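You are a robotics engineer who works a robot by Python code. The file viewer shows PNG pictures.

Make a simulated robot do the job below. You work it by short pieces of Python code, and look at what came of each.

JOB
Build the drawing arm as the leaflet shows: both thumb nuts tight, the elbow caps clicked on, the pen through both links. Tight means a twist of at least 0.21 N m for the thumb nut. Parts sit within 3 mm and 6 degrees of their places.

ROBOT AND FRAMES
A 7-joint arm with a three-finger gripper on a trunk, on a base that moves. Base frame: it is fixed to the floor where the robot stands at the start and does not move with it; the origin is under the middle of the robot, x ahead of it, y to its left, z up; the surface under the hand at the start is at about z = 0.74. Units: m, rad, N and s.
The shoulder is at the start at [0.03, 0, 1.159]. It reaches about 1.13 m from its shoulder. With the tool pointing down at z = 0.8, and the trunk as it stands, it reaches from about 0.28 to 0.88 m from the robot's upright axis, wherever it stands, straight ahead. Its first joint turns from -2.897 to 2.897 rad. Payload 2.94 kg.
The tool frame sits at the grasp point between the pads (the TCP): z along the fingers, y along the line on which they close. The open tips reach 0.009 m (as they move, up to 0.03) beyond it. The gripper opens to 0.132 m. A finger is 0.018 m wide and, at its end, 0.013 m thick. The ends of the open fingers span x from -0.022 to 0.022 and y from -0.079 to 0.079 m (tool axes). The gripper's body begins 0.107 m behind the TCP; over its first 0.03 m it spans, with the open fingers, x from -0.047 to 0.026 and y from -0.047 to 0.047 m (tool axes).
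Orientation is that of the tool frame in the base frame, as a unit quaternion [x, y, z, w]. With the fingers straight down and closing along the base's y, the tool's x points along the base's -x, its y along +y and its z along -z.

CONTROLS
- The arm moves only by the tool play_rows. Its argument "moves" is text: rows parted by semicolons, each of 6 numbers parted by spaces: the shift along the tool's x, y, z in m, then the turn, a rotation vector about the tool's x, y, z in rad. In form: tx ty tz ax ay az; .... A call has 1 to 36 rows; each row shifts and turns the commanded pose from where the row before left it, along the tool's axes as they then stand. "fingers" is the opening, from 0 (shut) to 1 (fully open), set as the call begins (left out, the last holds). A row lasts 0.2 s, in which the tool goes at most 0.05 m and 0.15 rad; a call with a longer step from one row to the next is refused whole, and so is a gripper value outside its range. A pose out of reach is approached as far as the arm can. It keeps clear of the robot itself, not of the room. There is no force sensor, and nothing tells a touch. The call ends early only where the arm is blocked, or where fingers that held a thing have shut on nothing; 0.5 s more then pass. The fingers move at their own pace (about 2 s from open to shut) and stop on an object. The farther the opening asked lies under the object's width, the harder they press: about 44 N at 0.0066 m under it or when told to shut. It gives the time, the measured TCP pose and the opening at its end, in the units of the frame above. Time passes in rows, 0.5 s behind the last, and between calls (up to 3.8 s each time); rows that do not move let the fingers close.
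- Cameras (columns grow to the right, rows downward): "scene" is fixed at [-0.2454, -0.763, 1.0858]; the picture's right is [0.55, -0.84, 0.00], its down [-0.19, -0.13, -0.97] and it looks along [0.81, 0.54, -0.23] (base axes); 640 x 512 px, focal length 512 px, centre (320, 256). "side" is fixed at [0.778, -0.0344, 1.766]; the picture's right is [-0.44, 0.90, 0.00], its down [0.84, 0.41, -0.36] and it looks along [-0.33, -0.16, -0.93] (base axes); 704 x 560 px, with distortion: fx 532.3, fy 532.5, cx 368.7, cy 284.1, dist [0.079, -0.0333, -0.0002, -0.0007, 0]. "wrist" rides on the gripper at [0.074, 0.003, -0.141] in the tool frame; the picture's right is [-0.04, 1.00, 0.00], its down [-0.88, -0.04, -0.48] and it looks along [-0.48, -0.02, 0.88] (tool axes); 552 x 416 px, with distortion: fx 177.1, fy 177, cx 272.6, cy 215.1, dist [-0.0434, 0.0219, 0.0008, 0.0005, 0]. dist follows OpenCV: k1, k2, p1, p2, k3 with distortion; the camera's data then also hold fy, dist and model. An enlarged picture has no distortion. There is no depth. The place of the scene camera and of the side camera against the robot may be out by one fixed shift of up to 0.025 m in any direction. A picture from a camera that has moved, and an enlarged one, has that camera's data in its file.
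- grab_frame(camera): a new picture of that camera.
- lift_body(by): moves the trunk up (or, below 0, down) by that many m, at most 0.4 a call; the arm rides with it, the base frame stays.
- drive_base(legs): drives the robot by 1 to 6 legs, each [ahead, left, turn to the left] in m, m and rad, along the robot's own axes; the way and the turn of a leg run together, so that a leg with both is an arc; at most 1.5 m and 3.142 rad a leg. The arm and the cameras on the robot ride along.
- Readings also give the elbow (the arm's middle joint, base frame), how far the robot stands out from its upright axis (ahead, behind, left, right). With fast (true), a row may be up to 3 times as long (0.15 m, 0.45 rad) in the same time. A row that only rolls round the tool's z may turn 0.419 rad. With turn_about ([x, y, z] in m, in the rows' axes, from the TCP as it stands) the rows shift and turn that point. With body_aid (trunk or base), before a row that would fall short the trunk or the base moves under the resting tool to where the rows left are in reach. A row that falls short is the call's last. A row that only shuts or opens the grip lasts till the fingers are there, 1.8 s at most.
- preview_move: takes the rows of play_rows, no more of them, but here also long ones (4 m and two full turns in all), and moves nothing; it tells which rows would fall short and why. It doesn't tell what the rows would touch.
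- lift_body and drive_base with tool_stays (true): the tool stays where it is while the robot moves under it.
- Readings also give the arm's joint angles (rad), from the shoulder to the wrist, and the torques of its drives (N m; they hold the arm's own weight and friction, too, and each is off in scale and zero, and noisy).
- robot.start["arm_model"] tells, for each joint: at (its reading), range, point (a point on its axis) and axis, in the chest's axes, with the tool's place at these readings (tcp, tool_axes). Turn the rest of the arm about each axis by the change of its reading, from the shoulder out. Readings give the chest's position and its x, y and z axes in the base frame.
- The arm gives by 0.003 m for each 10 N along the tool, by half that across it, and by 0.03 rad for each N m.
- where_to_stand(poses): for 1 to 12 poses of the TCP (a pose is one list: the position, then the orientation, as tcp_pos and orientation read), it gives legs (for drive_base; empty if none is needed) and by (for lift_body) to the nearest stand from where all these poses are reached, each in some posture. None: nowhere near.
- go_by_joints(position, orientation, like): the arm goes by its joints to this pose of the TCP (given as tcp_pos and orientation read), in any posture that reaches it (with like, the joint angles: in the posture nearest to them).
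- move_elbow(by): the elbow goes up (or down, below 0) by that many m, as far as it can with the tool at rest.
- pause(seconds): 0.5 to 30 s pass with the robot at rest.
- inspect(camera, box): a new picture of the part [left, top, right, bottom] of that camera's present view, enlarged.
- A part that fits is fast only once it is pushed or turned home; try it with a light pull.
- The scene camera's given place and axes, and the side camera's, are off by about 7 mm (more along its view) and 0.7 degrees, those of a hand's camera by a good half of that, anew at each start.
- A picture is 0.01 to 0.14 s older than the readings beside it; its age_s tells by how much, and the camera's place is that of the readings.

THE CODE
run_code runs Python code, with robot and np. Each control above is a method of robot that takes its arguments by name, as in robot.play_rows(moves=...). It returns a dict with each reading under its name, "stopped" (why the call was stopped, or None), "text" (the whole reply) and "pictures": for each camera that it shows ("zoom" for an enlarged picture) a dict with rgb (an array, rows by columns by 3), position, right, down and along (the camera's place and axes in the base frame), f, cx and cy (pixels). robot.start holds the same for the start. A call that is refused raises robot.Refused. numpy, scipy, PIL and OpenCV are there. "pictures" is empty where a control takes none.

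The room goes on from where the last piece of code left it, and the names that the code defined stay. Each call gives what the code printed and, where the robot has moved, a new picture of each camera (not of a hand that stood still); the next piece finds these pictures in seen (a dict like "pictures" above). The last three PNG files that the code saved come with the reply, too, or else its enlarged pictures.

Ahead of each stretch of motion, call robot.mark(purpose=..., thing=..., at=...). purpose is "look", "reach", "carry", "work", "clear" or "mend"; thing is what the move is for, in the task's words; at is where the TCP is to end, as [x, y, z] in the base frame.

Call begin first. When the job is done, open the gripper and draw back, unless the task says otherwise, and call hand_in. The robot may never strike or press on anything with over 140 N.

Request:
begin()

```text
The code runs in /workdir/runs/start0.
t: 0.0
tcp_pos: [0.3577, -0.3471, 1.0639]
orientation: [0.0, 1.0, 0.001, -0.001]
gripper_width: 0.132
joint angles: [0.815, -0.045, 0.517, 1.785, 0.002, 0.885, -0.817]
joint torques: [0.41, -18.29, -21.45, -12.0, 0.05, 0.43, 0.05]
elbow: [0.1183, -0.0912, 1.5641]
trunk travel left (down, up): [-0.223, 0.317]
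robot x, y, heading: [0.003, 0.0023, 0.0]
stands out: [0.424, 0.27, 0.27, 0.435]
chest position: [0.0023, -0.0016, 1.1573]
chest axes: [[1.0, 0.0, -0.0026], [0.0, 1.0, 0.0013], [0.0026, -0.0013, 1.0]]
at 0 s; pictures: scene, wrist, side
```

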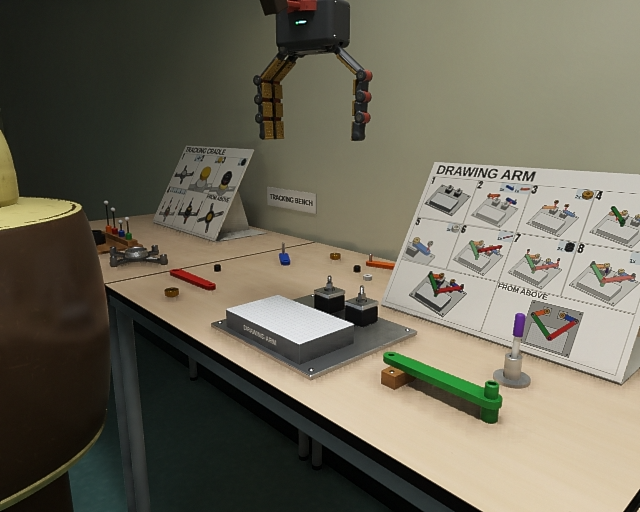

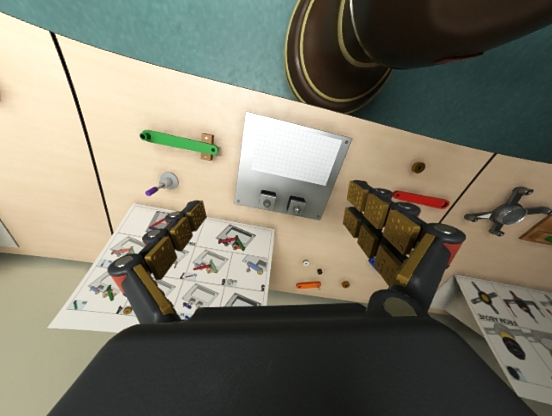

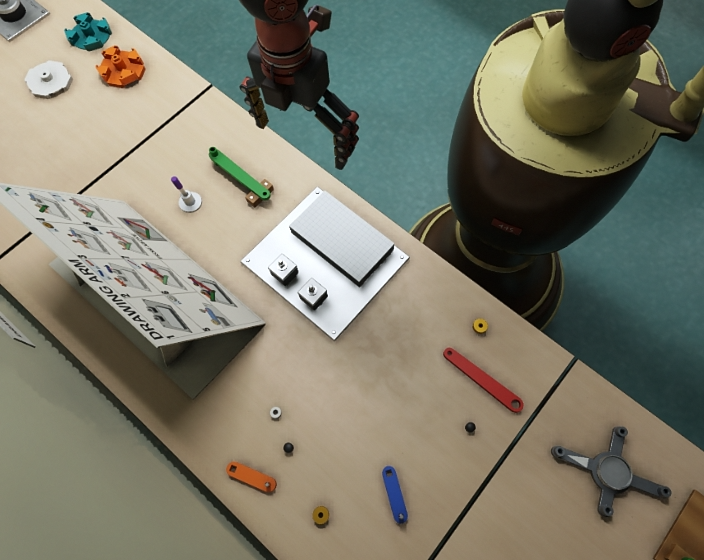

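```python
from PIL import Image
print(robot.start.keys())
print(robot.start['arm_model'])
def zoom(cam, box, name=None):
    r = robot.inspect(camera=cam, box=box)
    p = r['pictures']['zoom']
    if name: Image.fromarray(p['rgb']).save(name)
    return p
p=zoom('scene',[380,150,640,390],'z1.png')
print({k:(v if k!='rgb' else v.shape) for k,v in p.items()})
p=zoom('scene',[410,170,530,270],'z2.png')
p=zoom('scene',[520,175,640,275],'z3.png')
```

```text
dict_keys(['stopped', 'text', 't', 'tcp_pos', 'orientation', 'gripper_width', 'joint angles', 'joint torques', 'elbow', 'trunk travel left (down, up)', 'robot x, y, heading', 'stands out', 'chest position', 'chest axes', 'pictures', 'arm_model'])
{'at': [0.81542, -0.04573, 0.51644, 1.78477, 0.00105, 0.88488, -0.81612], 'range': [[-2.86234, 2.86234], [-1.46608, 2.05949], [-0.45379, 1.65806], [0.03491, 2.56563], [-2.86234, 2.86234], [-2.00713, 2.00713], [-3.00197, 3.00197]], 'point': [[0.0274, 0.0013, -0.1769], [0.027, 0.0015, 0.0011], [0.0194, 0.0093, 0.2245], [0.1138, -0.0913, 0.4053], [0.2021, -0.185, 0.3543], [0.3516, -0.3436, 0.1774], [0.3519, -0.3437, 0.1074]], 'axis': [[0.0026, -0.0013, -1.0], [0.7281, 0.6855, 0.001], [0.7281, 0.6855, 0.001], [0.7281, 0.6855, 0.001], [0.5327, -0.5648, -0.6302], [0.7285, 0.685, 0.0019], [0.0042, -0.0017, -1.0]], 'slides': [False, False, False, False, False, False, False], 'tcp': [0.3528, -0.344, -0.0906], 'tool_axes': [[-1.0, 0.0, -0.0042], [0.0, 1.0, -0.0017], [0.0042, -0.0017, -1.0]]}
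{'position': array([-0.2454, -0.763 ,  1.0858]), 'right': array([ 0.5498, -0.8353,  0.    ]), 'down': array([-0.1907, -0.1255, -0.9736]), 'along': array([ 0.8132,  0.5353, -0.2283]), 'f': 1092.1, 'cx': -42.7, 'cy': 226.1, 'age_s': 0.133, 'rgb': (512, 640, 3)}
at 0 s; pictures: z1.png, z2.png, z3.png
```

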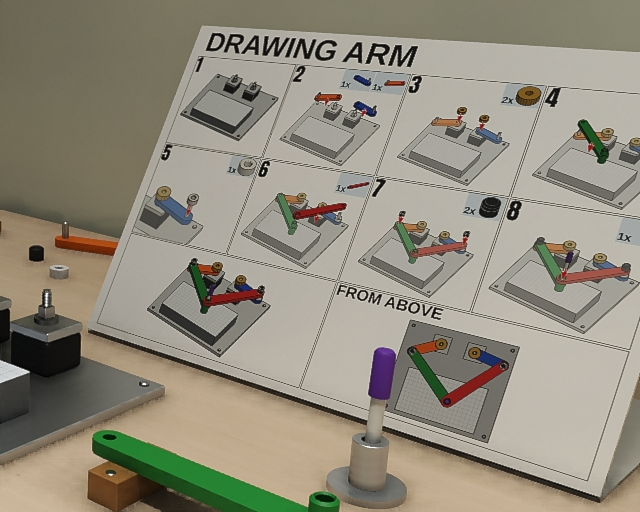

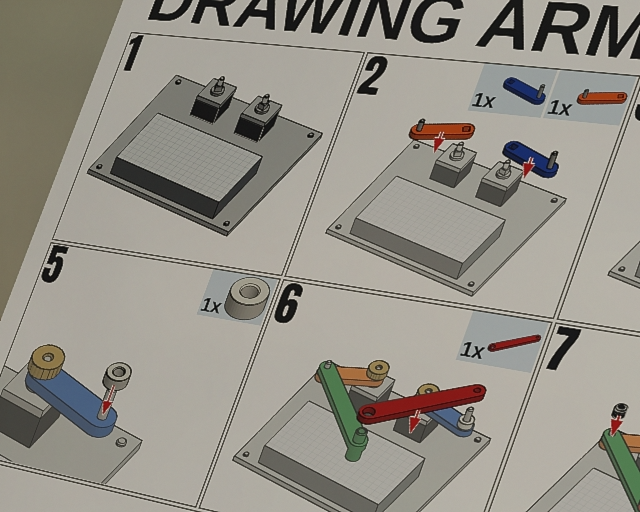

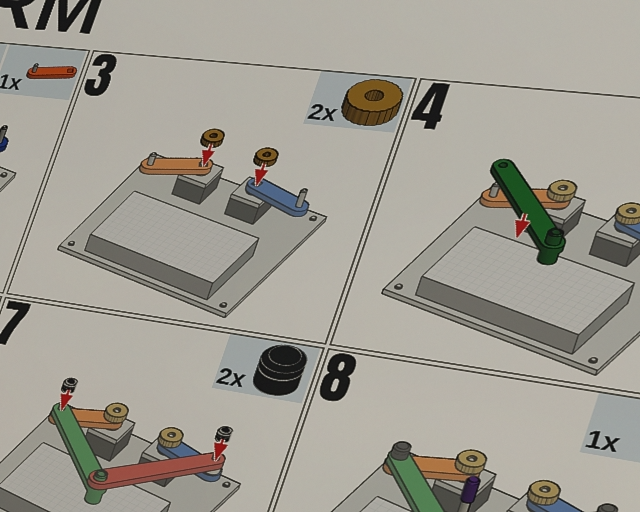

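```python
p=zoom('scene',[500,285,600,365],'z1.png')
p=zoom('scene',[400,255,490,327],'z2.png')
p=zoom('scene',[550,235,640,307],'z3.png')
```

```text
at 0 s; pictures: z1.png, z2.png, z3.png
```

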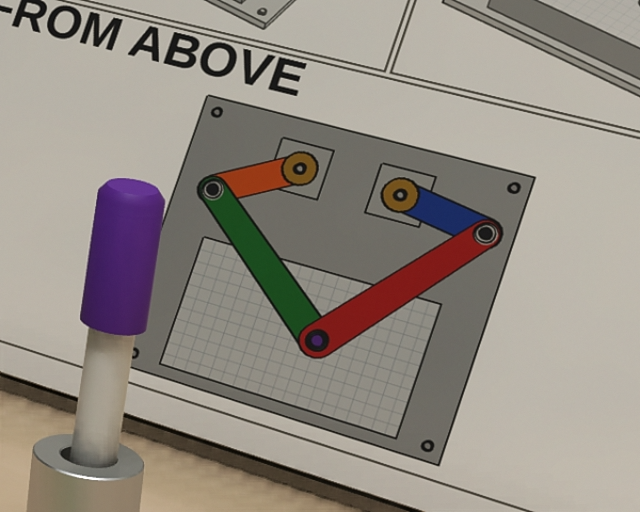

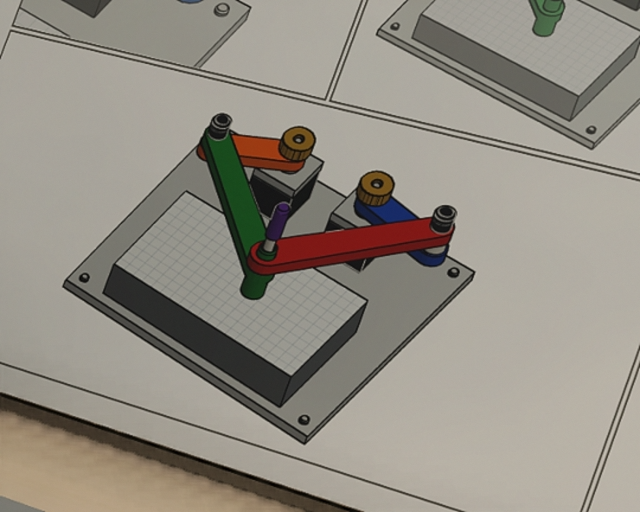

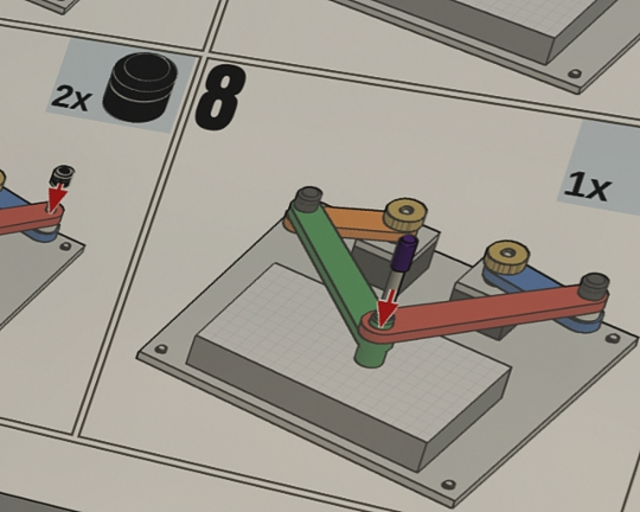

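```python
p=zoom('scene',[300,262,390,334],'z1.png')
p=zoom('scene',[370,300,540,436],'z2.png')
p=zoom('scene',[265,215,395,319],'z3.png')
```

```text
at 0 s; pictures: z1.png, z2.png, z3.png
```

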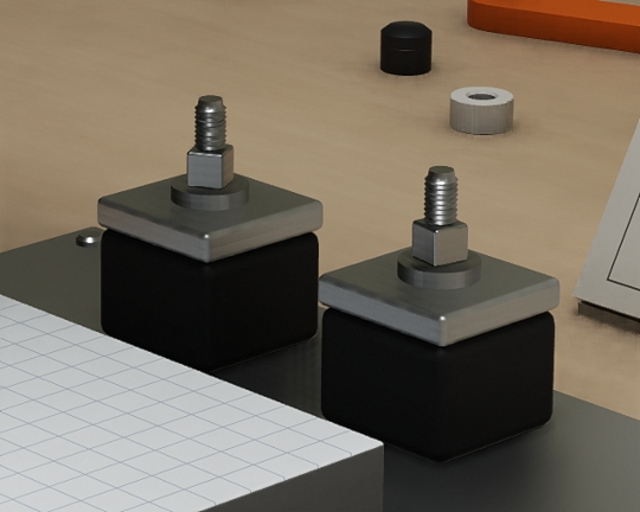

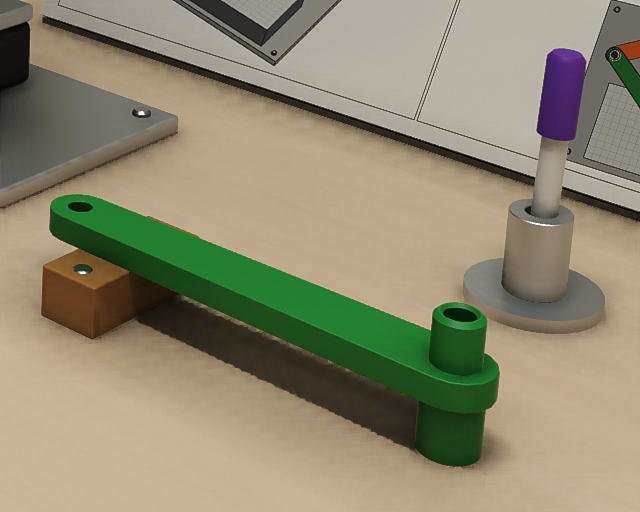

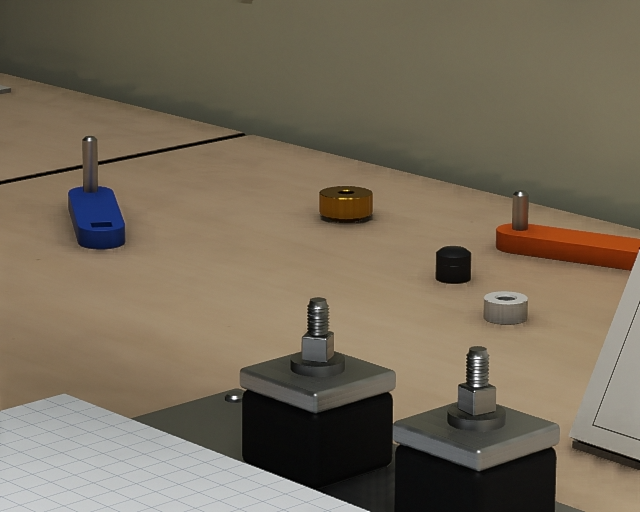

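```python
p=zoom('side',[250,235,350,315],'z1.png')
p=zoom('side',[210,395,350,535],'z2.png')
p=zoom('side',[150,130,290,230],'z3.png')
```

```text
at 0 s; pictures: z1.png, z2.png, z3.png
```

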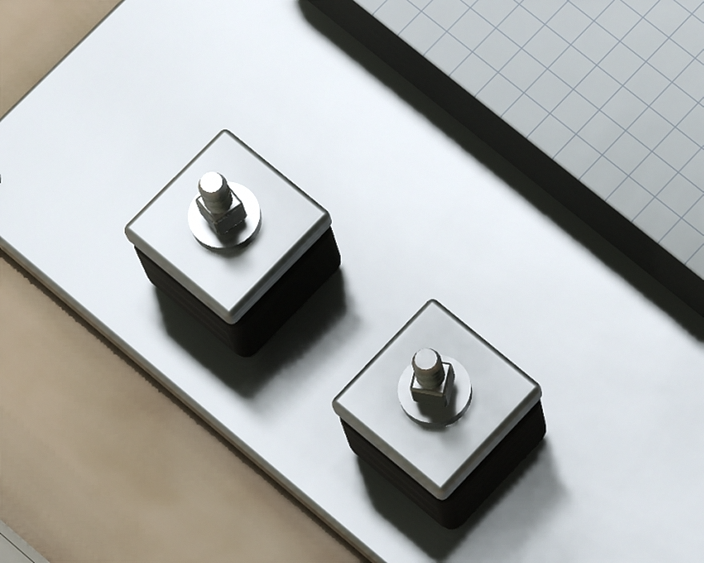

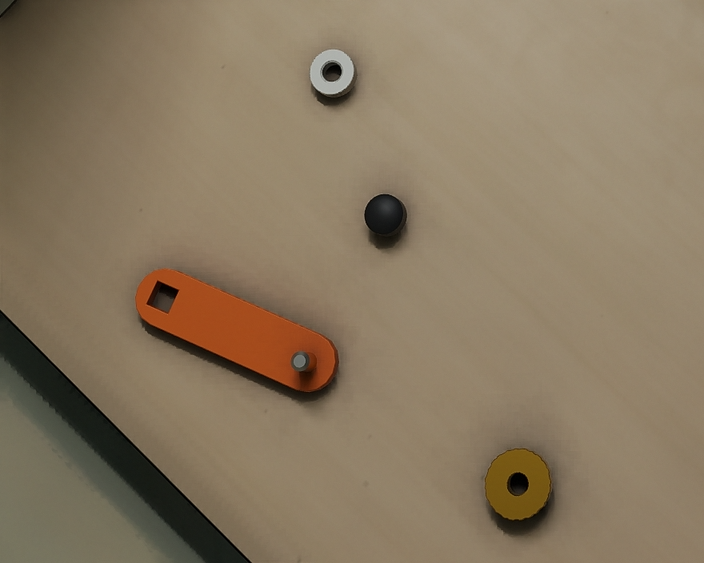

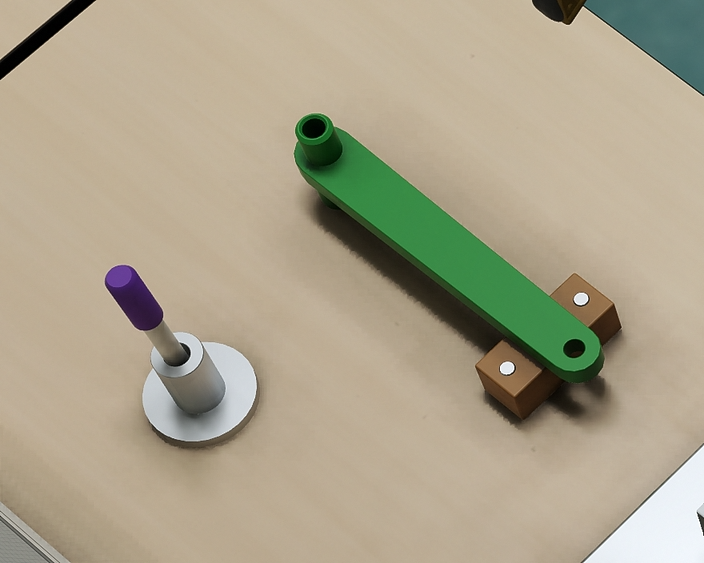

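```python
p=zoom('side',[420,305,560,445],'z1.png')
p=zoom('side',[350,455,440,535],'z2.png')
p=zoom('scene',[150,245,240,317],'z3.png')
```

```text
at 0 s; pictures: z1.png, z2.png, z3.png
```

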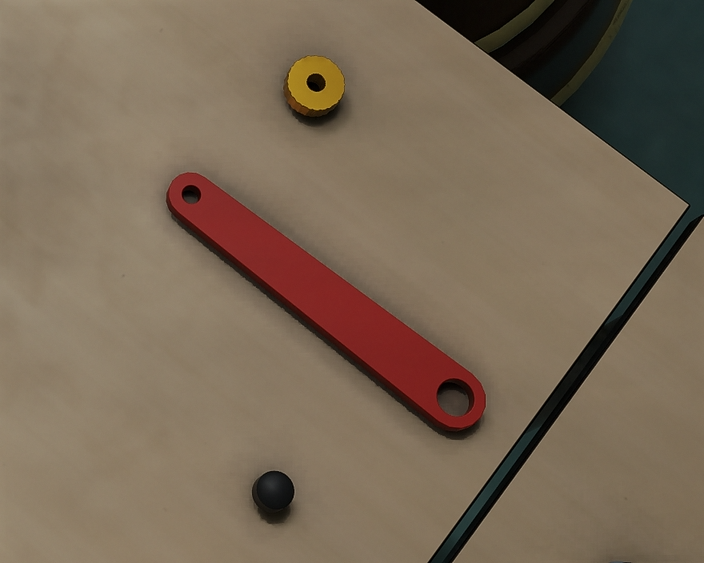

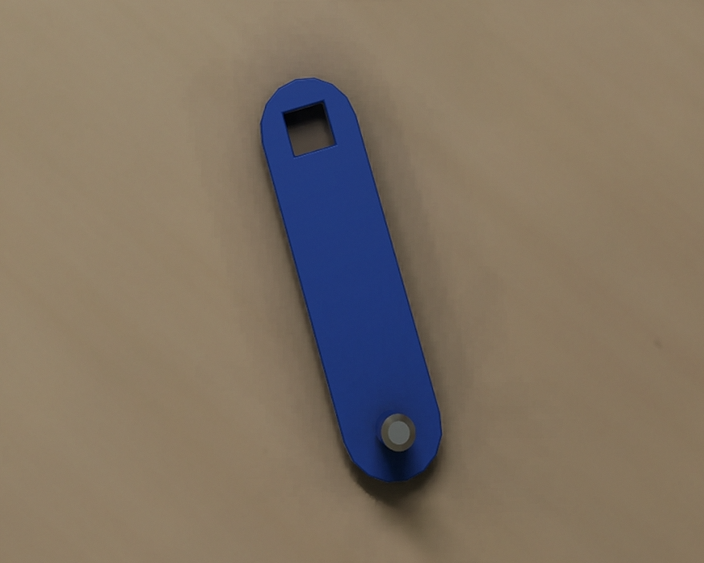

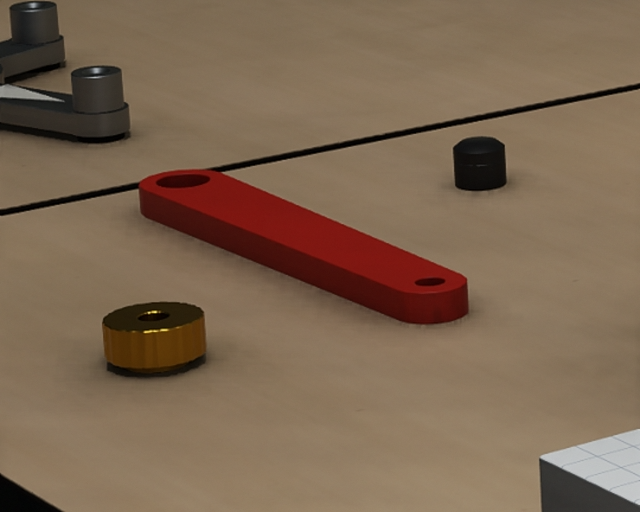

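```python
p=zoom('scene',[220,0,400,150],'z1.png')
p=zoom('side',[210,30,390,180],'z2.png')
p=zoom('wrist',[80,100,480,400],'z3.png')
for k,v in robot.start['pictures'].items(): print(k,{a:(b if a!='rgb' else b.shape) for a,b in v.items()})
print({a:(b if a!='rgb' else b.shape) for a,b in p.items()})
```

```text
scene {'position': array([-0.2454, -0.763 ,  1.0858]), 'right': array([ 0.5498, -0.8353,  0.    ]), 'down': array([-0.1907, -0.1255, -0.9736]), 'along': array([ 0.8132,  0.5353, -0.2283]), 'f': 511.9, 'cx': 320.0, 'cy': 256.0, 'age_s': 0.133, 'rgb': (512, 640, 3)}
wrist {'position': array([ 0.2847, -0.3416,  1.2057]), 'right': array([0.043 , 0.9991, 0.0017]), 'down': array([ 0.8794, -0.0387,  0.4745]), 'along': array([ 0.4742, -0.0189, -0.8802]), 'f': 177.1, 'cx': 272.6, 'cy': 215.1, 'fy': 177.0, 'dist': array([-0.0434,  0.0219,  0.0008,  0.0005,  0.    ]), 'model': 'radial', 'age_s': 0.114, 'rgb': (416, 552, 3)}
side {'position': array([ 0.778 , -0.0344,  1.766 ]), 'right': array([-0.436,  0.9  ,  0.   ]), 'down': array([ 0.839 ,  0.4064, -0.3619]), 'along': array([-0.3257, -0.1578, -0.9322]), 'f': 532.3, 'cx': 368.7, 'cy': 284.1, 'fy': 532.5, 'dist': array([ 0.079 , -0.0333, -0.0002, -0.0007,  0.    ]), 'model': 'radial', 'age_s': 0.141, 'rgb': (560, 704, 3)}
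{'position': array([ 0.2847, -0.3416,  1.2057]), 'right': array([0.043 , 0.9991, 0.0017]), 'down': array([ 0.8794, -0.0387,  0.4745]), 'along': array([ 0.4742, -0.0189, -0.8802]), 'f': 240.0, 'cx': 266.6, 'cy': 160.1, 'age_s': 0.114, 'rgb': (417, 552, 3)}
at 0 s; pictures: z1.png, z2.png, z3.png
```

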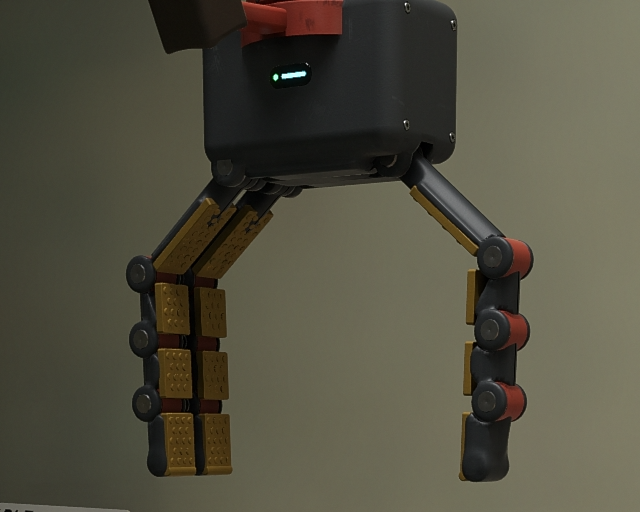

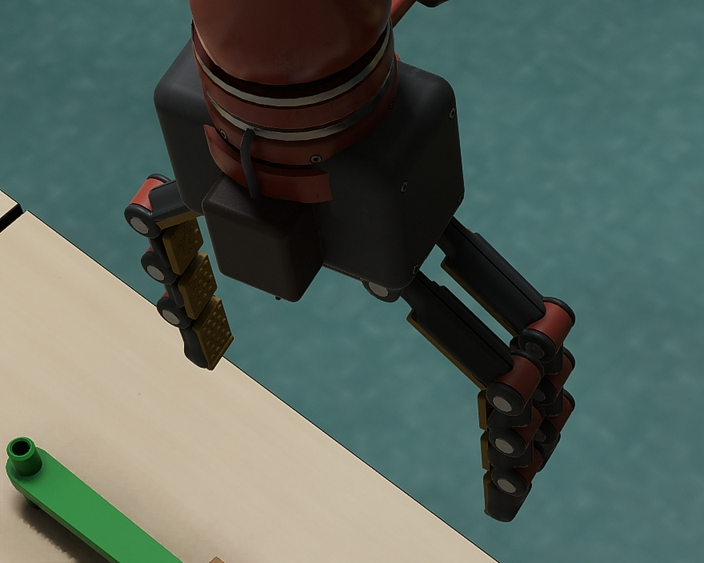

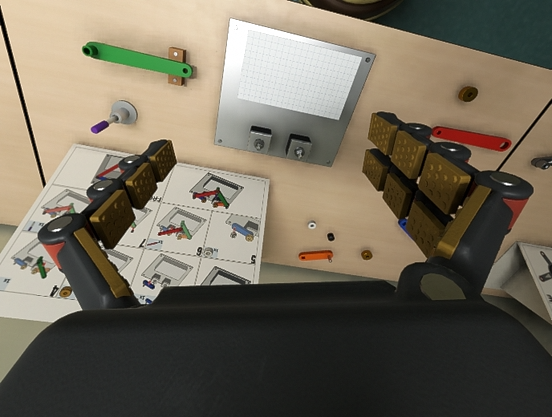

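```python
import cv2, pickle
from scipy.spatial.transform import Rotation as Rot
from scipy.optimize import least_squares
from PIL import ImageDraw
np.set_printoptions(precision=4, suppress=True, linewidth=160)
P={}
def Rcam(p):
    R=np.array([p['right'],p['down'],p['along']]).T
    u,s,vt=np.linalg.svd(R); return u@vt
def nrm(p,u,v):
    if 'dist' in p:
        K=np.array([[p['f'],0,p['cx']],[0,p['fy'],p['cy']],[0,0,1]])
        return cv2.undistortPointsIter(np.array([[[u,v]]],float),K,np.array(p['dist']),None,None,(3,50,1e-9))[0,0]
    return np.array([(u-p['cx'])/p['f'],(v-p['cy'])/p['f']])
def pix(p,n):
    n=np.atleast_2d(n); x,y=n[:,0],n[:,1]
    if 'dist' in p:
        k1,k2,p1,p2,k3=p['dist']; r2=x*x+y*y; d=1+k1*r2+k2*r2*r2+k3*r2**3
        xx=x*d+2*p1*x*y+p2*(r2+2*x*x); yy=y*d+p1*(r2+2*y*y)+2*p2*x*y
        return np.c_[xx*p['f']+p['cx'],yy*p['fy']+p['cy']]
    return np.c_[x*p['f']+p['cx'],y*p['f']+p['cy']]
def proj0(p,X):
    q=(np.atleast_2d(X)-p['position'])@Rcam(p); return pix(p,q[:,:2]/q[:,2:])
def onz0(p,u,v,z):
    d=Rcam(p)@np.r_[nrm(p,u,v),1]; o=p['position']; return o+d*(z-o[2])/d[2]
S0=robot.start['pictures']
for n,(a,b) in dict(nut1=((480,326),(172,291)),nut2=((321,516),(335,255)),cap1=((470,428),(217,267)),spacer=((275,413),(368,276)),pl1=((318,188),(311,376)),pl2=((409,257),(211,323)),pl3=((241,262),(417,332))).items():
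    print(n,onz0(S0['side'],*a,0.75),onz0(S0['scene'],*b,0.75))
def Z(cam,u,v,name,mag=6,save=True):
    h,w=S0[cam]['rgb'].shape[:2]; hw=w/mag/2; hh=h/mag/2
    u=min(max(u,hw),w-hw); v=min(max(v,hh),h-hh)
    r=robot.inspect(camera=cam,box=[int(round(u-hw)),int(round(v-hh)),int(round(u+hw)),int(round(v+hh))])
    p=r['pictures']['zoom']; p['cam']=cam; P[name]=p
    if save: Image.fromarray(p['rgb']).save(name+'.png')
    return r
r=Z('side',325,262,'s_plate',3.5)
print(r['text'])
Z('scene',314,330,'c_plate',2.9)
Z('wrist',292,165,'w_plate',3.5);
```

```text
nut1 [0.407  0.0308 0.75  ] [0.4849 0.1119 0.75  ]
nut2 [ 0.8463 -0.0929  0.75  ] [ 0.9853 -0.005   0.75  ]
cap1 [0.5973 0.0853 0.75  ] [0.6958 0.1811 0.75  ]
spacer [ 0.7304 -0.2511  0.75  ] [ 0.8355 -0.193   0.75  ]
pl1 [ 0.2681 -0.405   0.75  ] [ 0.3128 -0.3801  0.75  ]
pl2 [ 0.3318 -0.1571  0.75  ] [ 0.3882 -0.1053  0.75  ]
pl3 [ 0.4941 -0.4657  0.75  ] [ 0.5554 -0.4402  0.75  ]
3.50 times; it has an f, cx and cy of its own
at 0 s; pictures: s_plate.png, c_plate.png, w_plate.png
```

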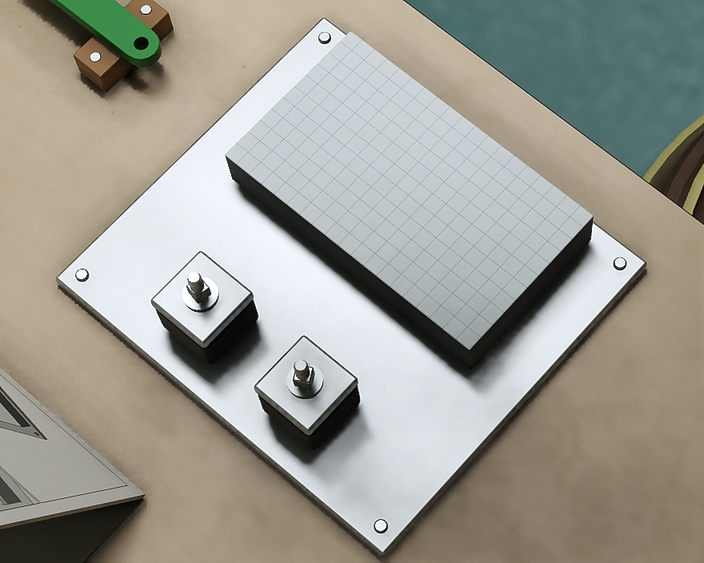

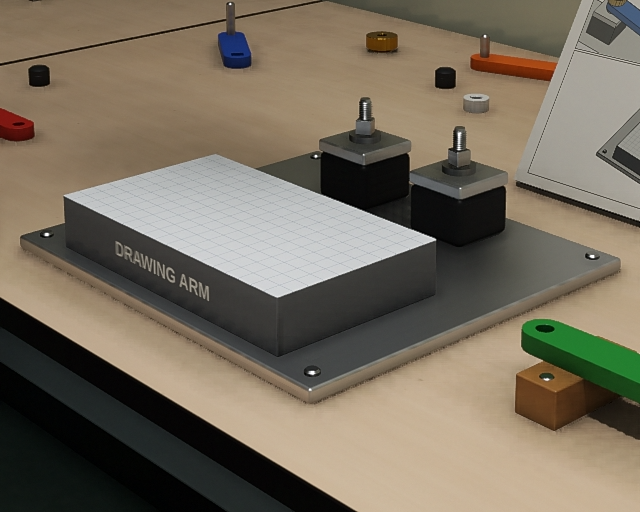

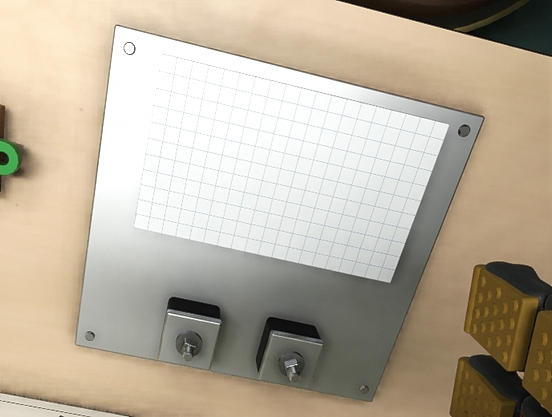

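```python
def ZB(cam,box,name,save=False):
    p=robot.inspect(camera=cam,box=box)['pictures']['zoom']; p['cam']=cam; P[name]=p
    if save: Image.fromarray(p['rgb']).save(name+'.png')
    return p
ZB('side',[250,235,350,315],'s1');ZB('side',[210,395,350,535],'s2');ZB('side',[150,130,290,230],'s3');ZB('side',[420,305,560,445],'s4');ZB('side',[350,455,440,535],'s5')
ZB('scene',[300,262,390,334],'c1');ZB('scene',[370,300,540,436],'c2');ZB('scene',[265,215,395,319],'c3');ZB('scene',[150,245,240,317],'c4')
ZB('scene',[220,0,400,150],'cg0');ZB('side',[210,30,390,180],'sg0');ZB('scene',[500,285,600,365],'leaf_top')
Z('wrist',180,162,'w2',5);Z('wrist',335,270,'w3',5.5);Z('wrist',420,185,'w4',5.5);
```

```text
at 0 s; pictures: w2.png, w3.png, w4.png
```

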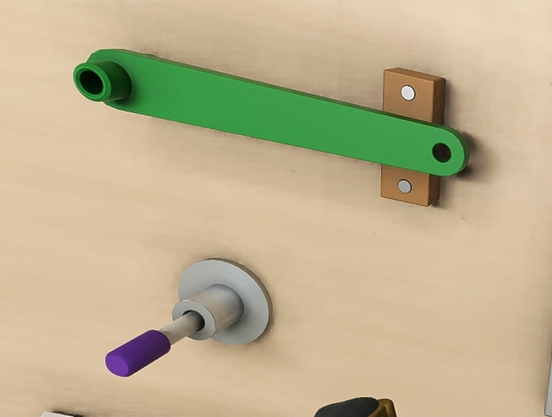

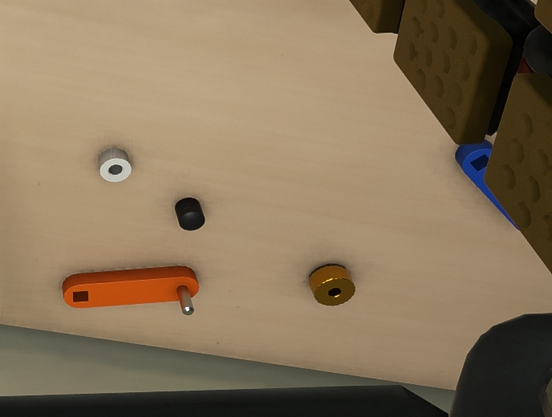

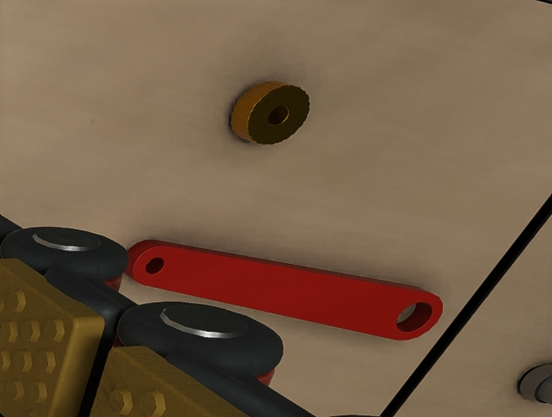

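```python
OBS=[]
def add(pic,**kw):
    for k,v in kw.items(): OBS.append((pic,k,v[0],v[1],v[2] if len(v)>2 else 1.0))
add('s1',studA=(211,182),studB=(426,360))
add('s2',spacer=(332,71.5),cap2=(385,213,2),opin=(300,361),nut2=(517.5,484),osq=(163,296.5))
add('s3',tube=(314,128),ghole=(574,348),pen=(119,276,1.5),bs1=(581,299),bs2=(507,368))
add('s4',nut1=(316,82),rsm=(191.5,194),rbig=(455.5,397),cap1=(275,489,2))
add('s5',bsq=(310,128),bpin=(399,433))
add('s_plate',sc1=(324,37),sc2=(620,263),sc3=(82,274),sc4=(380,525.5),pa1=(349,32),pa2=(593,218),pa3=(471,350),pa4=(225,156))
add('c1',studB=(210,99),studA=(441,170),spacer=(482,96),cap2=(406,25,2))
add('c2',ghole=(80,206),tube=(459,314),pen=(566,54,1.5),bs1=(83,268))
add('c3',bpin=(89.5,138),bsq=(101.5,224),nut2=(346,191),opin=(520.5,193))
add('c4',nut1=(153.5,316),rsm=(430,281.5),rbig=(183,180),cap1=(479,141,2))
add('c_plate',sc1=(312,369.5),sc2=(47,232),sc3=(592.5,254),sc4=(316,154.5),pa1=(277,297),pa2=(64,196),pa3=(216,154.5),pa4=(436,240))
add('w_plate',sc1=(129,48),sc2=(464,130.5),sc3=(90,336),sc4=(364,389),pa2=(448,124),pa3=(391,282),pa4=(135,227),studA=(187,356,1.5),studB=(295,378,1.5))
add('w2',tube=(91,82),ghole=(442,152.5),bs1=(408,93),bs2=(404.5,186),pen=(118,364,2))
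add('w3',spacer=(115,169),cap2=(191,220,2.5),opin=(188,311),osq=(81,296.5),nut2=(334,292))
add('w4',nut1=(278.5,114.5),rsm=(155,265),rbig=(414,317))
def toolT(r):
    return np.array(r['tcp_pos'],float),Rot.from_quat(r['orientation']).as_matrix()
T0=toolT(robot.start)
POSE={0:T0}   # pose id -> measured tool pose
for k in P: P[k]['pose']=0
# wrist nominal in the tool frame
Wp=T0[1].T@(S0['wrist']['position']-T0[0]); WR=T0[1].T@Rcam(S0['wrist']); print(Wp,WR)
SAMEZ=[['sc1','sc2','sc3','sc4'],['pa1','pa2','pa3','pa4'],['nut1','nut2'],['cap1','cap2'],['rsm','rbig'],['osq','bsq'],['studA','studB'],['bs1','bs2']]
TPRIOR={'T_tipA':([0.022,0.066,0.009],0.002),'T_tipB':([-0.022,0.066,0.009],0.002)}
add('cg0',T_tipA=(169,475),T_tipB=(233,473))
CAL=dict(scene=np.zeros(6),side=np.zeros(6),wrist=np.zeros(6),shift=np.zeros(3)); PT={}; DP={}
def tpose(i,dp=None):
    dp=DP if dp is None else dp
    t,R=POSE[i]; d=dp.get(i,np.zeros(6)); return t+d[:3],Rot.from_rotvec(d[3:]).as_matrix()@R
def campose(cam,T=None,cal=None):
    cal=CAL if cal is None else cal
    c=cal[cam]
    if cam=='wrist':
        t,R=T; return t+R@(Wp+WR@c[:3]), R@WR@Rot.from_rotvec(c[3:]).as_matrix()
    R0=Rcam(S0[cam]); return S0[cam]['position']+cal['shift']+R0@c[:3], R0@Rot.from_rotvec(c[3:]).as_matrix()
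def ray(pic,u,v):
    p=P[pic]; o,R=campose(p['cam'],tpose(p['pose'])); d=R@np.r_[nrm(p,u,v),1]; return o,d/np.linalg.norm(d)
def onz(pic,u,v,z):
    o,d=ray(pic,u,v); return o+d*(z-o[2])/d[2]
def proj(pic,X):
    p=P[pic]; o,R=campose(p['cam'],tpose(p['pose'])); q=(np.atleast_2d(X)-o)@R; return pix(p,q[:,:2]/q[:,2:])
def tri_r(rays):
    A=np.zeros((3,3));b=np.zeros(3)
    for o,d in rays: M=np.eye(3)-np.outer(d,d);A+=M;b+=M@o
    return np.linalg.lstsq(A,b,rcond=None)[0]
def tri(*obs):
    rs=[ray(*o) for o in obs]; X=tri_r(rs)
    return X,np.array([np.linalg.norm(np.cross(X-o,d)) for o,d in rs])
POSE_SIG=np.array([0.0005]*3+[0.0015]*3)
def BA(verbose=True):
    names=sorted({o[1] for o in OBS}); poses=sorted({P[o[0]]['pose'] for o in OBS if P[o[0]]['cam']=='wrist' or o[1].startswith('T_')})
    for n in names:
        if n not in PT:
            if n in TPRIOR: PT[n]=np.array(TPRIOR[n][0],float); continue
            rs=[]
            for o in OBS:
                if o[1]==n:
                    a,d=ray(o[0],o[2],o[3])
                    if n.startswith('T_'): t,R=tpose(P[o[0]]['pose']); a,d=R.T@(a-t),R.T@d
                    rs.append((a,d))
            PT[n]=tri_r(rs)
    x0=np.concatenate([CAL['scene'],CAL['side'],CAL['wrist'],CAL['shift']]+[PT[n] for n in names]+[DP.get(i,np.zeros(6)) for i in poses])
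    N=np.array([nrm(P[o[0]],o[2],o[3]) for o in OBS]); Wt=np.array([P[o[0]]['f']/o[4] for o in OBS])
    def unpack(x):
        cal=dict(scene=x[:6],side=x[6:12],wrist=x[12:18],shift=x[18:21]); k=21+3*len(names)
        return cal,dict(zip(names,x[21:k].reshape(-1,3))),dict(zip(poses,x[k:].reshape(-1,6)))
    def res(x):
        cal,pt,dp=unpack(x); TT={i:tpose(i,dp) for i in poses}
        C={c:campose(c,None,cal) for c in('scene','side')}; CW={i:campose('wrist',TT[i],cal) for i in poses}
        q=np.empty((len(OBS),3))
        for j,o in enumerate(OBS):
            p=P[o[0]]; X=pt[o[1]]
            if o[1].startswith('T_'): t,R=TT[p['pose']]; X=t+R@X
            c,R=CW[p['pose']] if p['cam']=='wrist' else C[p['cam']]
            q[j]=(X-c)@R
        r=[((q[:,:2]/q[:,2:]-N)*Wt[:,None]).ravel()]
        for c in('scene','side'): r.append(cal[c]/np.array([.005,.005,.01,.009,.009,.009]))
        r.append(cal['wrist']/np.array([.003,.003,.005,.005,.005,.005])); r.append(cal['shift']/0.015)
        for g in SAMEZ:
            z=np.array([pt[n][2] for n in g]); r.append((z-z.mean())/0.0002)
        for n,(v,s) in TPRIOR.items():
            if n in pt: r.append((pt[n]-v)/s)
        for i in poses: r.append(dp[i]/POSE_SIG)
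        return np.concatenate(r)
    s=least_squares(res,x0,loss='soft_l1',f_scale=2.0,x_scale=0.001)
    cal,pt,dp=unpack(s.x); CAL.update(cal); PT.update(pt); DP.update(dp)
    e=res(s.x)[:2*len(OBS)].reshape(-1,2)
    print('rms',np.sqrt((e**2).mean()),'cost',s.cost)
    for o,ee in zip(OBS,e):
        if np.linalg.norm(ee)>2.2: print('  big',o[:2],ee)
    cov=np.linalg.pinv(s.jac.T@s.jac); sd=np.sqrt(np.diag(cov))
    for k in CAL: print(k,CAL[k])
    if verbose:
        for i,n in enumerate(names): print(n,PT[n],sd[21+3*i:24+3*i])
    for i in poses: print('pose',i,DP[i])
BA()
```

```text
[ 0.0733  0.0058 -0.1416] [[-0.043  -0.8784 -0.4759]
 [ 0.9991 -0.0377 -0.0207]
 [ 0.0002 -0.4764  0.8792]]
rms 0.32600037652695574 cost 11.716064176989772
scene [-0.0017  0.0005 -0.0012 -0.019   0.0039  0.0014]
side [-0.0008  0.0005  0.0028 -0.0003 -0.0027  0.0007]
wrist [-0.0031  0.0027  0.0021  0.0029  0.0016 -0.0013]
shift [-0.0066  0.0048 -0.0118]
T_tipA [0.0226 0.0668 0.009 ] [0.0018 0.0017 0.0014]
T_tipB [-0.0217  0.0665  0.009 ] [0.0018 0.0016 0.0014]
bpin [0.7806 0.0317 0.7783] [0.0051 0.0041 0.0029]
bs1 [ 0.315  -0.4996  0.7597] [0.0032 0.0029 0.0029]
bs2 [ 0.3573 -0.5107  0.7598] [0.0032 0.003  0.0029]
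bsq [ 0.728  -0.0147  0.7498] [0.0047 0.0038 0.0031]
cap1 [0.5926 0.0849 0.7546] [0.0042 0.0043 0.003 ]
cap2 [ 0.7674 -0.1952  0.7545] [0.0049 0.0032 0.003 ]
ghole [ 0.3412 -0.4857  0.7695] [0.0032 0.0029 0.0029]
nut1 [0.4068 0.0312 0.7538] [0.0034 0.0039 0.003 ]
nut2 [ 0.8389 -0.0916  0.7538] [0.0054 0.0036 0.003 ]
opin [ 0.8357 -0.1955  0.768 ] [0.0053 0.0032 0.0029]
osq [ 0.84   -0.2652  0.7499] [0.0053 0.0031 0.0031]
pa1 [ 0.284  -0.3722  0.7787] [0.0031 0.0027 0.0028]
pa2 [ 0.3317 -0.1892  0.7786] [0.0031 0.0028 0.0028]
pa3 [ 0.4368 -0.2162  0.7786] [0.0033 0.0028 0.0028]
pa4 [ 0.3894 -0.3994  0.7786] [0.0032 0.0027 0.0028]
pen [ 0.4187 -0.6324  0.834 ] [0.0034 0.0036 0.0025]
rbig [0.5178 0.1443 0.7497] [0.0039 0.0046 0.003 ]
rsm [ 0.4826 -0.0013  0.7497] [0.0036 0.0037 0.003 ]
sc1 [ 0.2791 -0.3953  0.7494] [0.0031 0.0027 0.003 ]
sc2 [ 0.3388 -0.1671  0.7494] [0.0032 0.0029 0.003 ]
sc3 [ 0.4828 -0.4485  0.7494] [0.0035 0.0028 0.003 ]
sc4 [ 0.5424 -0.2206  0.7494] [0.0037 0.0028 0.003 ]
spacer [ 0.7242 -0.2467  0.7492] [0.0046 0.003  0.003 ]
studA [ 0.4755 -0.3662  0.8117] [0.0034 0.0026 0.0026]
studB [ 0.4959 -0.2887  0.8117] [0.0034 0.0026 0.0026]
tube [ 0.3032 -0.6306  0.7857] [0.0033 0.0036 0.0028]
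pose 0 [ 0.     -0.      0.      0.0002  0.0003  0.0003]
at 0 s; pictures: none, as the robot has not moved
```

```python
H,_=cv2.findHomography(np.array([[216,112],[513,188],[427,446],[134,353]],float),np.array([PT[k][:2] for k in('sc4','sc3','sc1','sc2')]))
L={k:cv2.perspectiveTransform(np.array([[v]],float),H)[0,0] for k,v in dict(B=(300,168),A=(400,195),op=(212,189),bp=(486,233),pen=(317,341)).items()}
print(L)
ang=lambda v:np.degrees(np.arctan2(v[1],v[0]))
for a,b in(('B','op'),('A','bp'),('op','pen'),('bp','pen')): print(a,b,ang(L[b]-L[a]),np.linalg.norm(L[b]-L[a]))
def crop(pic,u,v,half,scale,marks=None,lines=None):
    im=P[pic]['rgb']; n=int(2*half*scale)
    M=np.array([[scale,0,-(u-half)*scale],[0,scale,-(v-half)*scale]],float)
    o=cv2.warpAffine(im,M,(n,n),flags=cv2.INTER_CUBIC)
    f=lambda q:tuple(int(round(a*16)) for a in (M@np.r_[q,1]))
    for q in ([] if marks is None else marks): cv2.circle(o,f(q),2*16,(255,0,255),-1,cv2.LINE_AA,4)
    for l in ([] if lines is None else lines):
        col=(0,255,255)
        if isinstance(l,tuple): l,col=l
        cv2.polylines(o,[np.array([f(q) for q in l],np.int32)],False,col,1,cv2.LINE_AA,4)
    return o
def ZX(cam,X,name,mag=6,save=False):
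    o,R=campose(cam,tpose(CUR)); q=(np.array(X)-o)@R; u,v=pix(S0[cam],q[:2]/q[2])[0]
    Z(cam,u,v,name,mag,save); P[name]['pose']=CUR; return P[name]
CUR=0
def show(ims,name='m.png',cols=None):
    cols=cols or len(ims); h=max(i.shape[0] for i in ims); w=max(i.shape[1] for i in ims)
    rows=-(-len(ims)//cols); o=np.zeros((rows*h,cols*w,3),np.uint8)
    for k,i in enumerate(ims): o[(k//cols)*h:(k//cols)*h+i.shape[0],(k%cols)*w:(k%cols)*w+i.shape[1]]=i
    Image.fromarray(o).save(name)
mid=(PT['studA']+PT['studB'])/2
ZX('side',mid,'s6');ZX('scene',mid,'c6')
def circ(c,r,R=np.eye(3),n=48):
    a=np.linspace(0,2*np.pi,n+1); return np.array(c)+(np.c_[np.cos(a),np.sin(a),0*a]*r)@R.T
def sq(c,w,deg,R=np.eye(3)):
    a=np.radians(deg+45+90*np.arange(5)); return np.array(c)+(np.c_[np.cos(a),np.sin(a),0*a]*w/2**.5)@R.T
ims=[];ims2=[]
for pic in('s6','c6'):
    for k,a in(('studA',ang(L['bp']-L['A'])),('studB',ang(L['op']-L['B']))):
        c=PT[k]-[0,0,0.016]; u,v=proj(pic,c)[0]
        ims.append(crop(pic,u,v,64 if pic=='c6' else 40,4 if pic=='c6' else 6.4))
        ims2.append(crop(pic,u,v,64 if pic=='c6' else 40,4 if pic=='c6' else 6.4,lines=[proj(pic,sq(PT[k]-[0,0,0.0145],0.010,a)),proj(pic,circ(PT[k]-[0,0,0.024],0.011)),proj(pic,circ(PT[k]-[0,0,0.001],0.004))]))
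show(ims,'m.png',2);show(ims2,'m2.png',2)
```

```text
{'B': array([ 0.4962, -0.2897]), 'A': array([ 0.4756, -0.3667]), 'op': array([ 0.4776, -0.2214]), 'bp': array([ 0.4469, -0.4307]), 'pen': array([ 0.3563, -0.3102])}
B op 105.26463256320348 0.0708628698229174
A bp -114.13649628004396 0.07009842013120551
op pen -143.77447207294108 0.15035496567773157
bp pen 126.96975307480055 0.15074066952905157
at 0 s; pictures: m.png, m2.png
```

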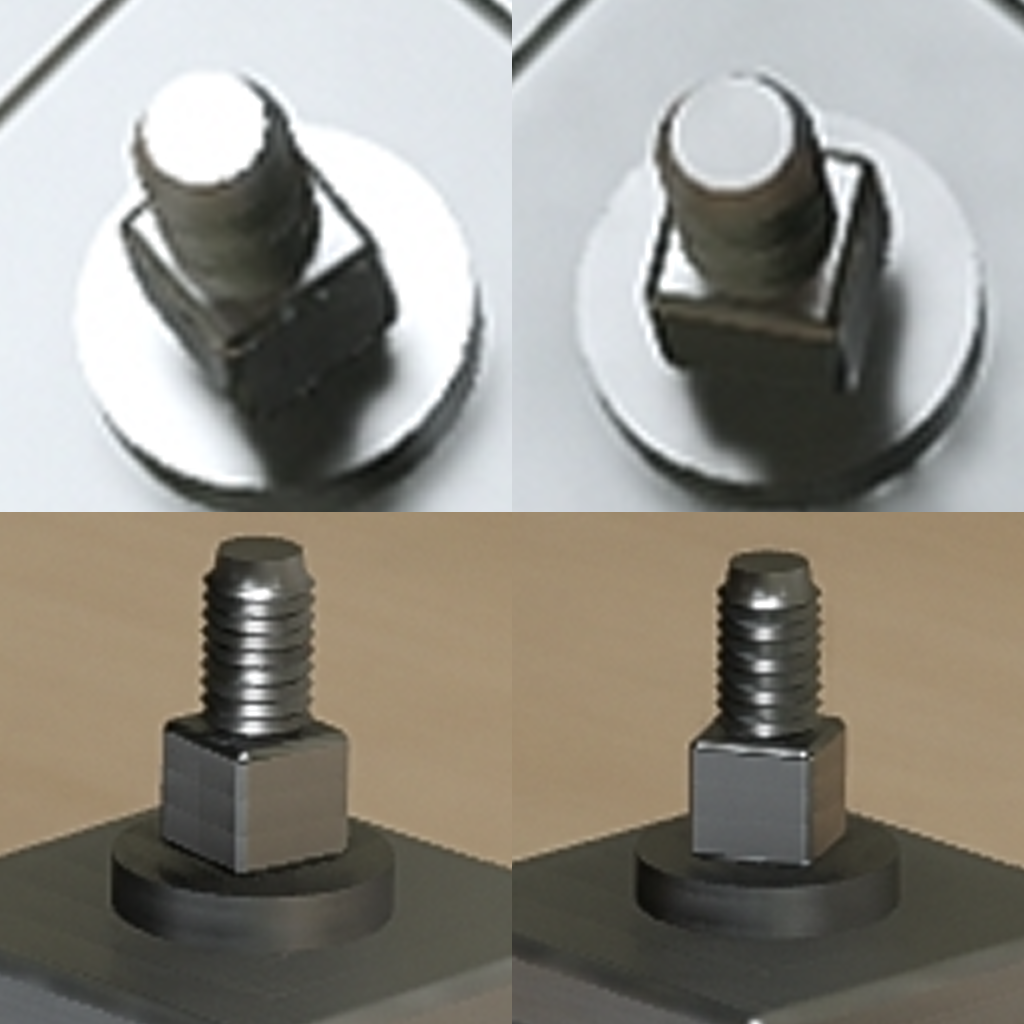

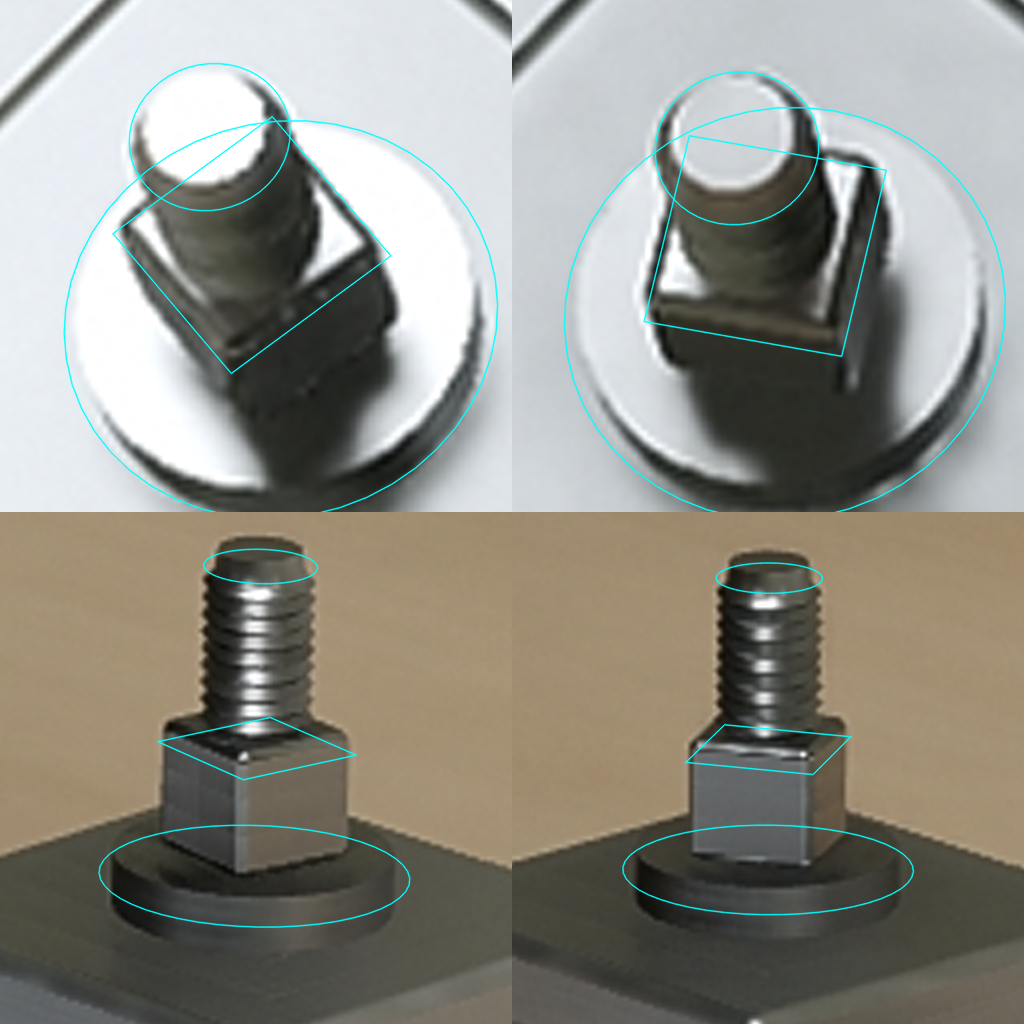

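```python
def dist(pic,a,b,z): return np.linalg.norm(onz(pic,*a,z)-onz(pic,*b,z))*1000
print('bsq',dist('s5',(282.5,112),(325,100),.75),dist('s5',(325,100),(337,144.5),.75),'blue w',dist('s5',(300,283),(396,257),.75),'pin',dist('s5',(381,433),(416,433),.777))
print('nut',dist('s2',(485,484),(551,484),.754),'hole',dist('s2',(507,484),(529,484),.754),'spacer',dist('s2',(310,71),(354,71),.749),dist('s2',(322,71),(342,71),.749),'cap',dist('s2',(364.5,214),(406,214),.752))
print('red holes',dist('s4',(182,194),(201,194),.75),dist('s4',(437,397),(474,397),.75))
print('pen',dist('c2',(541,100),(581,102),.815),'tube',dist('s3',(296,128),(333,128),.7857),dist('s3',(303,128),(326,128),.7857))
print('table edge',onz('s4',414,0,.74),onz('s4',689,204,.74),onz('s_plate',396,0,.74))
P['side0']=dict(S0['side'],cam='side',pose=0);P['scene0']=dict(S0['scene'],cam='scene',pose=0);P['wrist0']=dict(S0['wrist'],cam='wrist',pose=0)
print('leaflet bottom corner',onz('side0',265,324,.742),'top corner',tri(('side0',158,347),('scene0',434,162)),'back',onz('side0',193,398,.74), 'bottom far',onz('scene0',623,384,.74))
print('table back',onz('side0',0,287,.74),onz('side0',272,560,.74))
def Rdown(yaw):  # yaw (deg): heading of the tool's x axis in the base frame
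    a=np.radians(yaw); x=np.array([np.cos(a),np.sin(a),0]); z=np.array([0,0,-1.]); return np.c_[x,np.cross(z,x),z]
def q(R): return list(Rot.from_matrix(R).as_quat())
for k in('osq','nut2','bsq','studA','pen','tube','nut1'):
    print(k,robot.where_to_stand(poses=[list(np.r_[PT[k][:2],0.775])+q(Rdown(180)),list(np.r_[PT[k][:2],0.87])+q(Rdown(180))])['text'])
print(robot.where_to_stand(poses=[list(np.r_[PT[k][:2],0.775])+q(Rdown(180)) for k in('osq','nut2','bsq','studA','pen','tube','nut1')]))
```

```text
bsq 10.823470866407284 10.660752895531417 blue w 24.032159264657185 pin 8.116161873864629
nut 27.73265964572763 hole 9.244219869622064 spacer 19.83766678025539 9.017121258335814 cap 18.22822836977542
red holes 9.005536328697069 16.936952684546323
pen 13.525915122866024 tube 15.62613298556249 9.71354212314671
table edge [0.3412 0.0602 0.74  ] [0.3808 0.2148 0.74  ] [ 0.2314 -0.3705  0.74  ]
leaflet bottom corner [ 0.585  -0.3511  0.742 ] top corner (array([ 0.7282, -0.3863,  1.0044]), array([0.0006, 0.0006])) back [ 0.7669 -0.3997  0.74  ] bottom far [ 0.4851 -0.7573  0.74  ]
table back [ 0.7426 -0.8581  0.74  ] [ 0.9343 -0.1339  0.74  ]
osq legs: [[0.225, -0.075, 0.0]]
by: 0.1
nut2 legs: [[0.15, -0.075, 0.0]]
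by: 0.1
bsq legs: [[0.075, 0.0, 0.0]]
by: 0.0
studA legs: []
by: 0.0
pen legs: [[0.0, -0.075, 0.0]]
by: 0.0
tube legs: []
by: 0.0
nut1 legs: []
by: 0.0
{'stopped': None, 'text': 'legs: [[0.15, -0.075, 0.0]]\nby: 0.1', 'legs': [[0.15, -0.075, 0.0]], 'by': 0.1, 'pictures': {}}
at 0 s; pictures: scene, wrist, side
```

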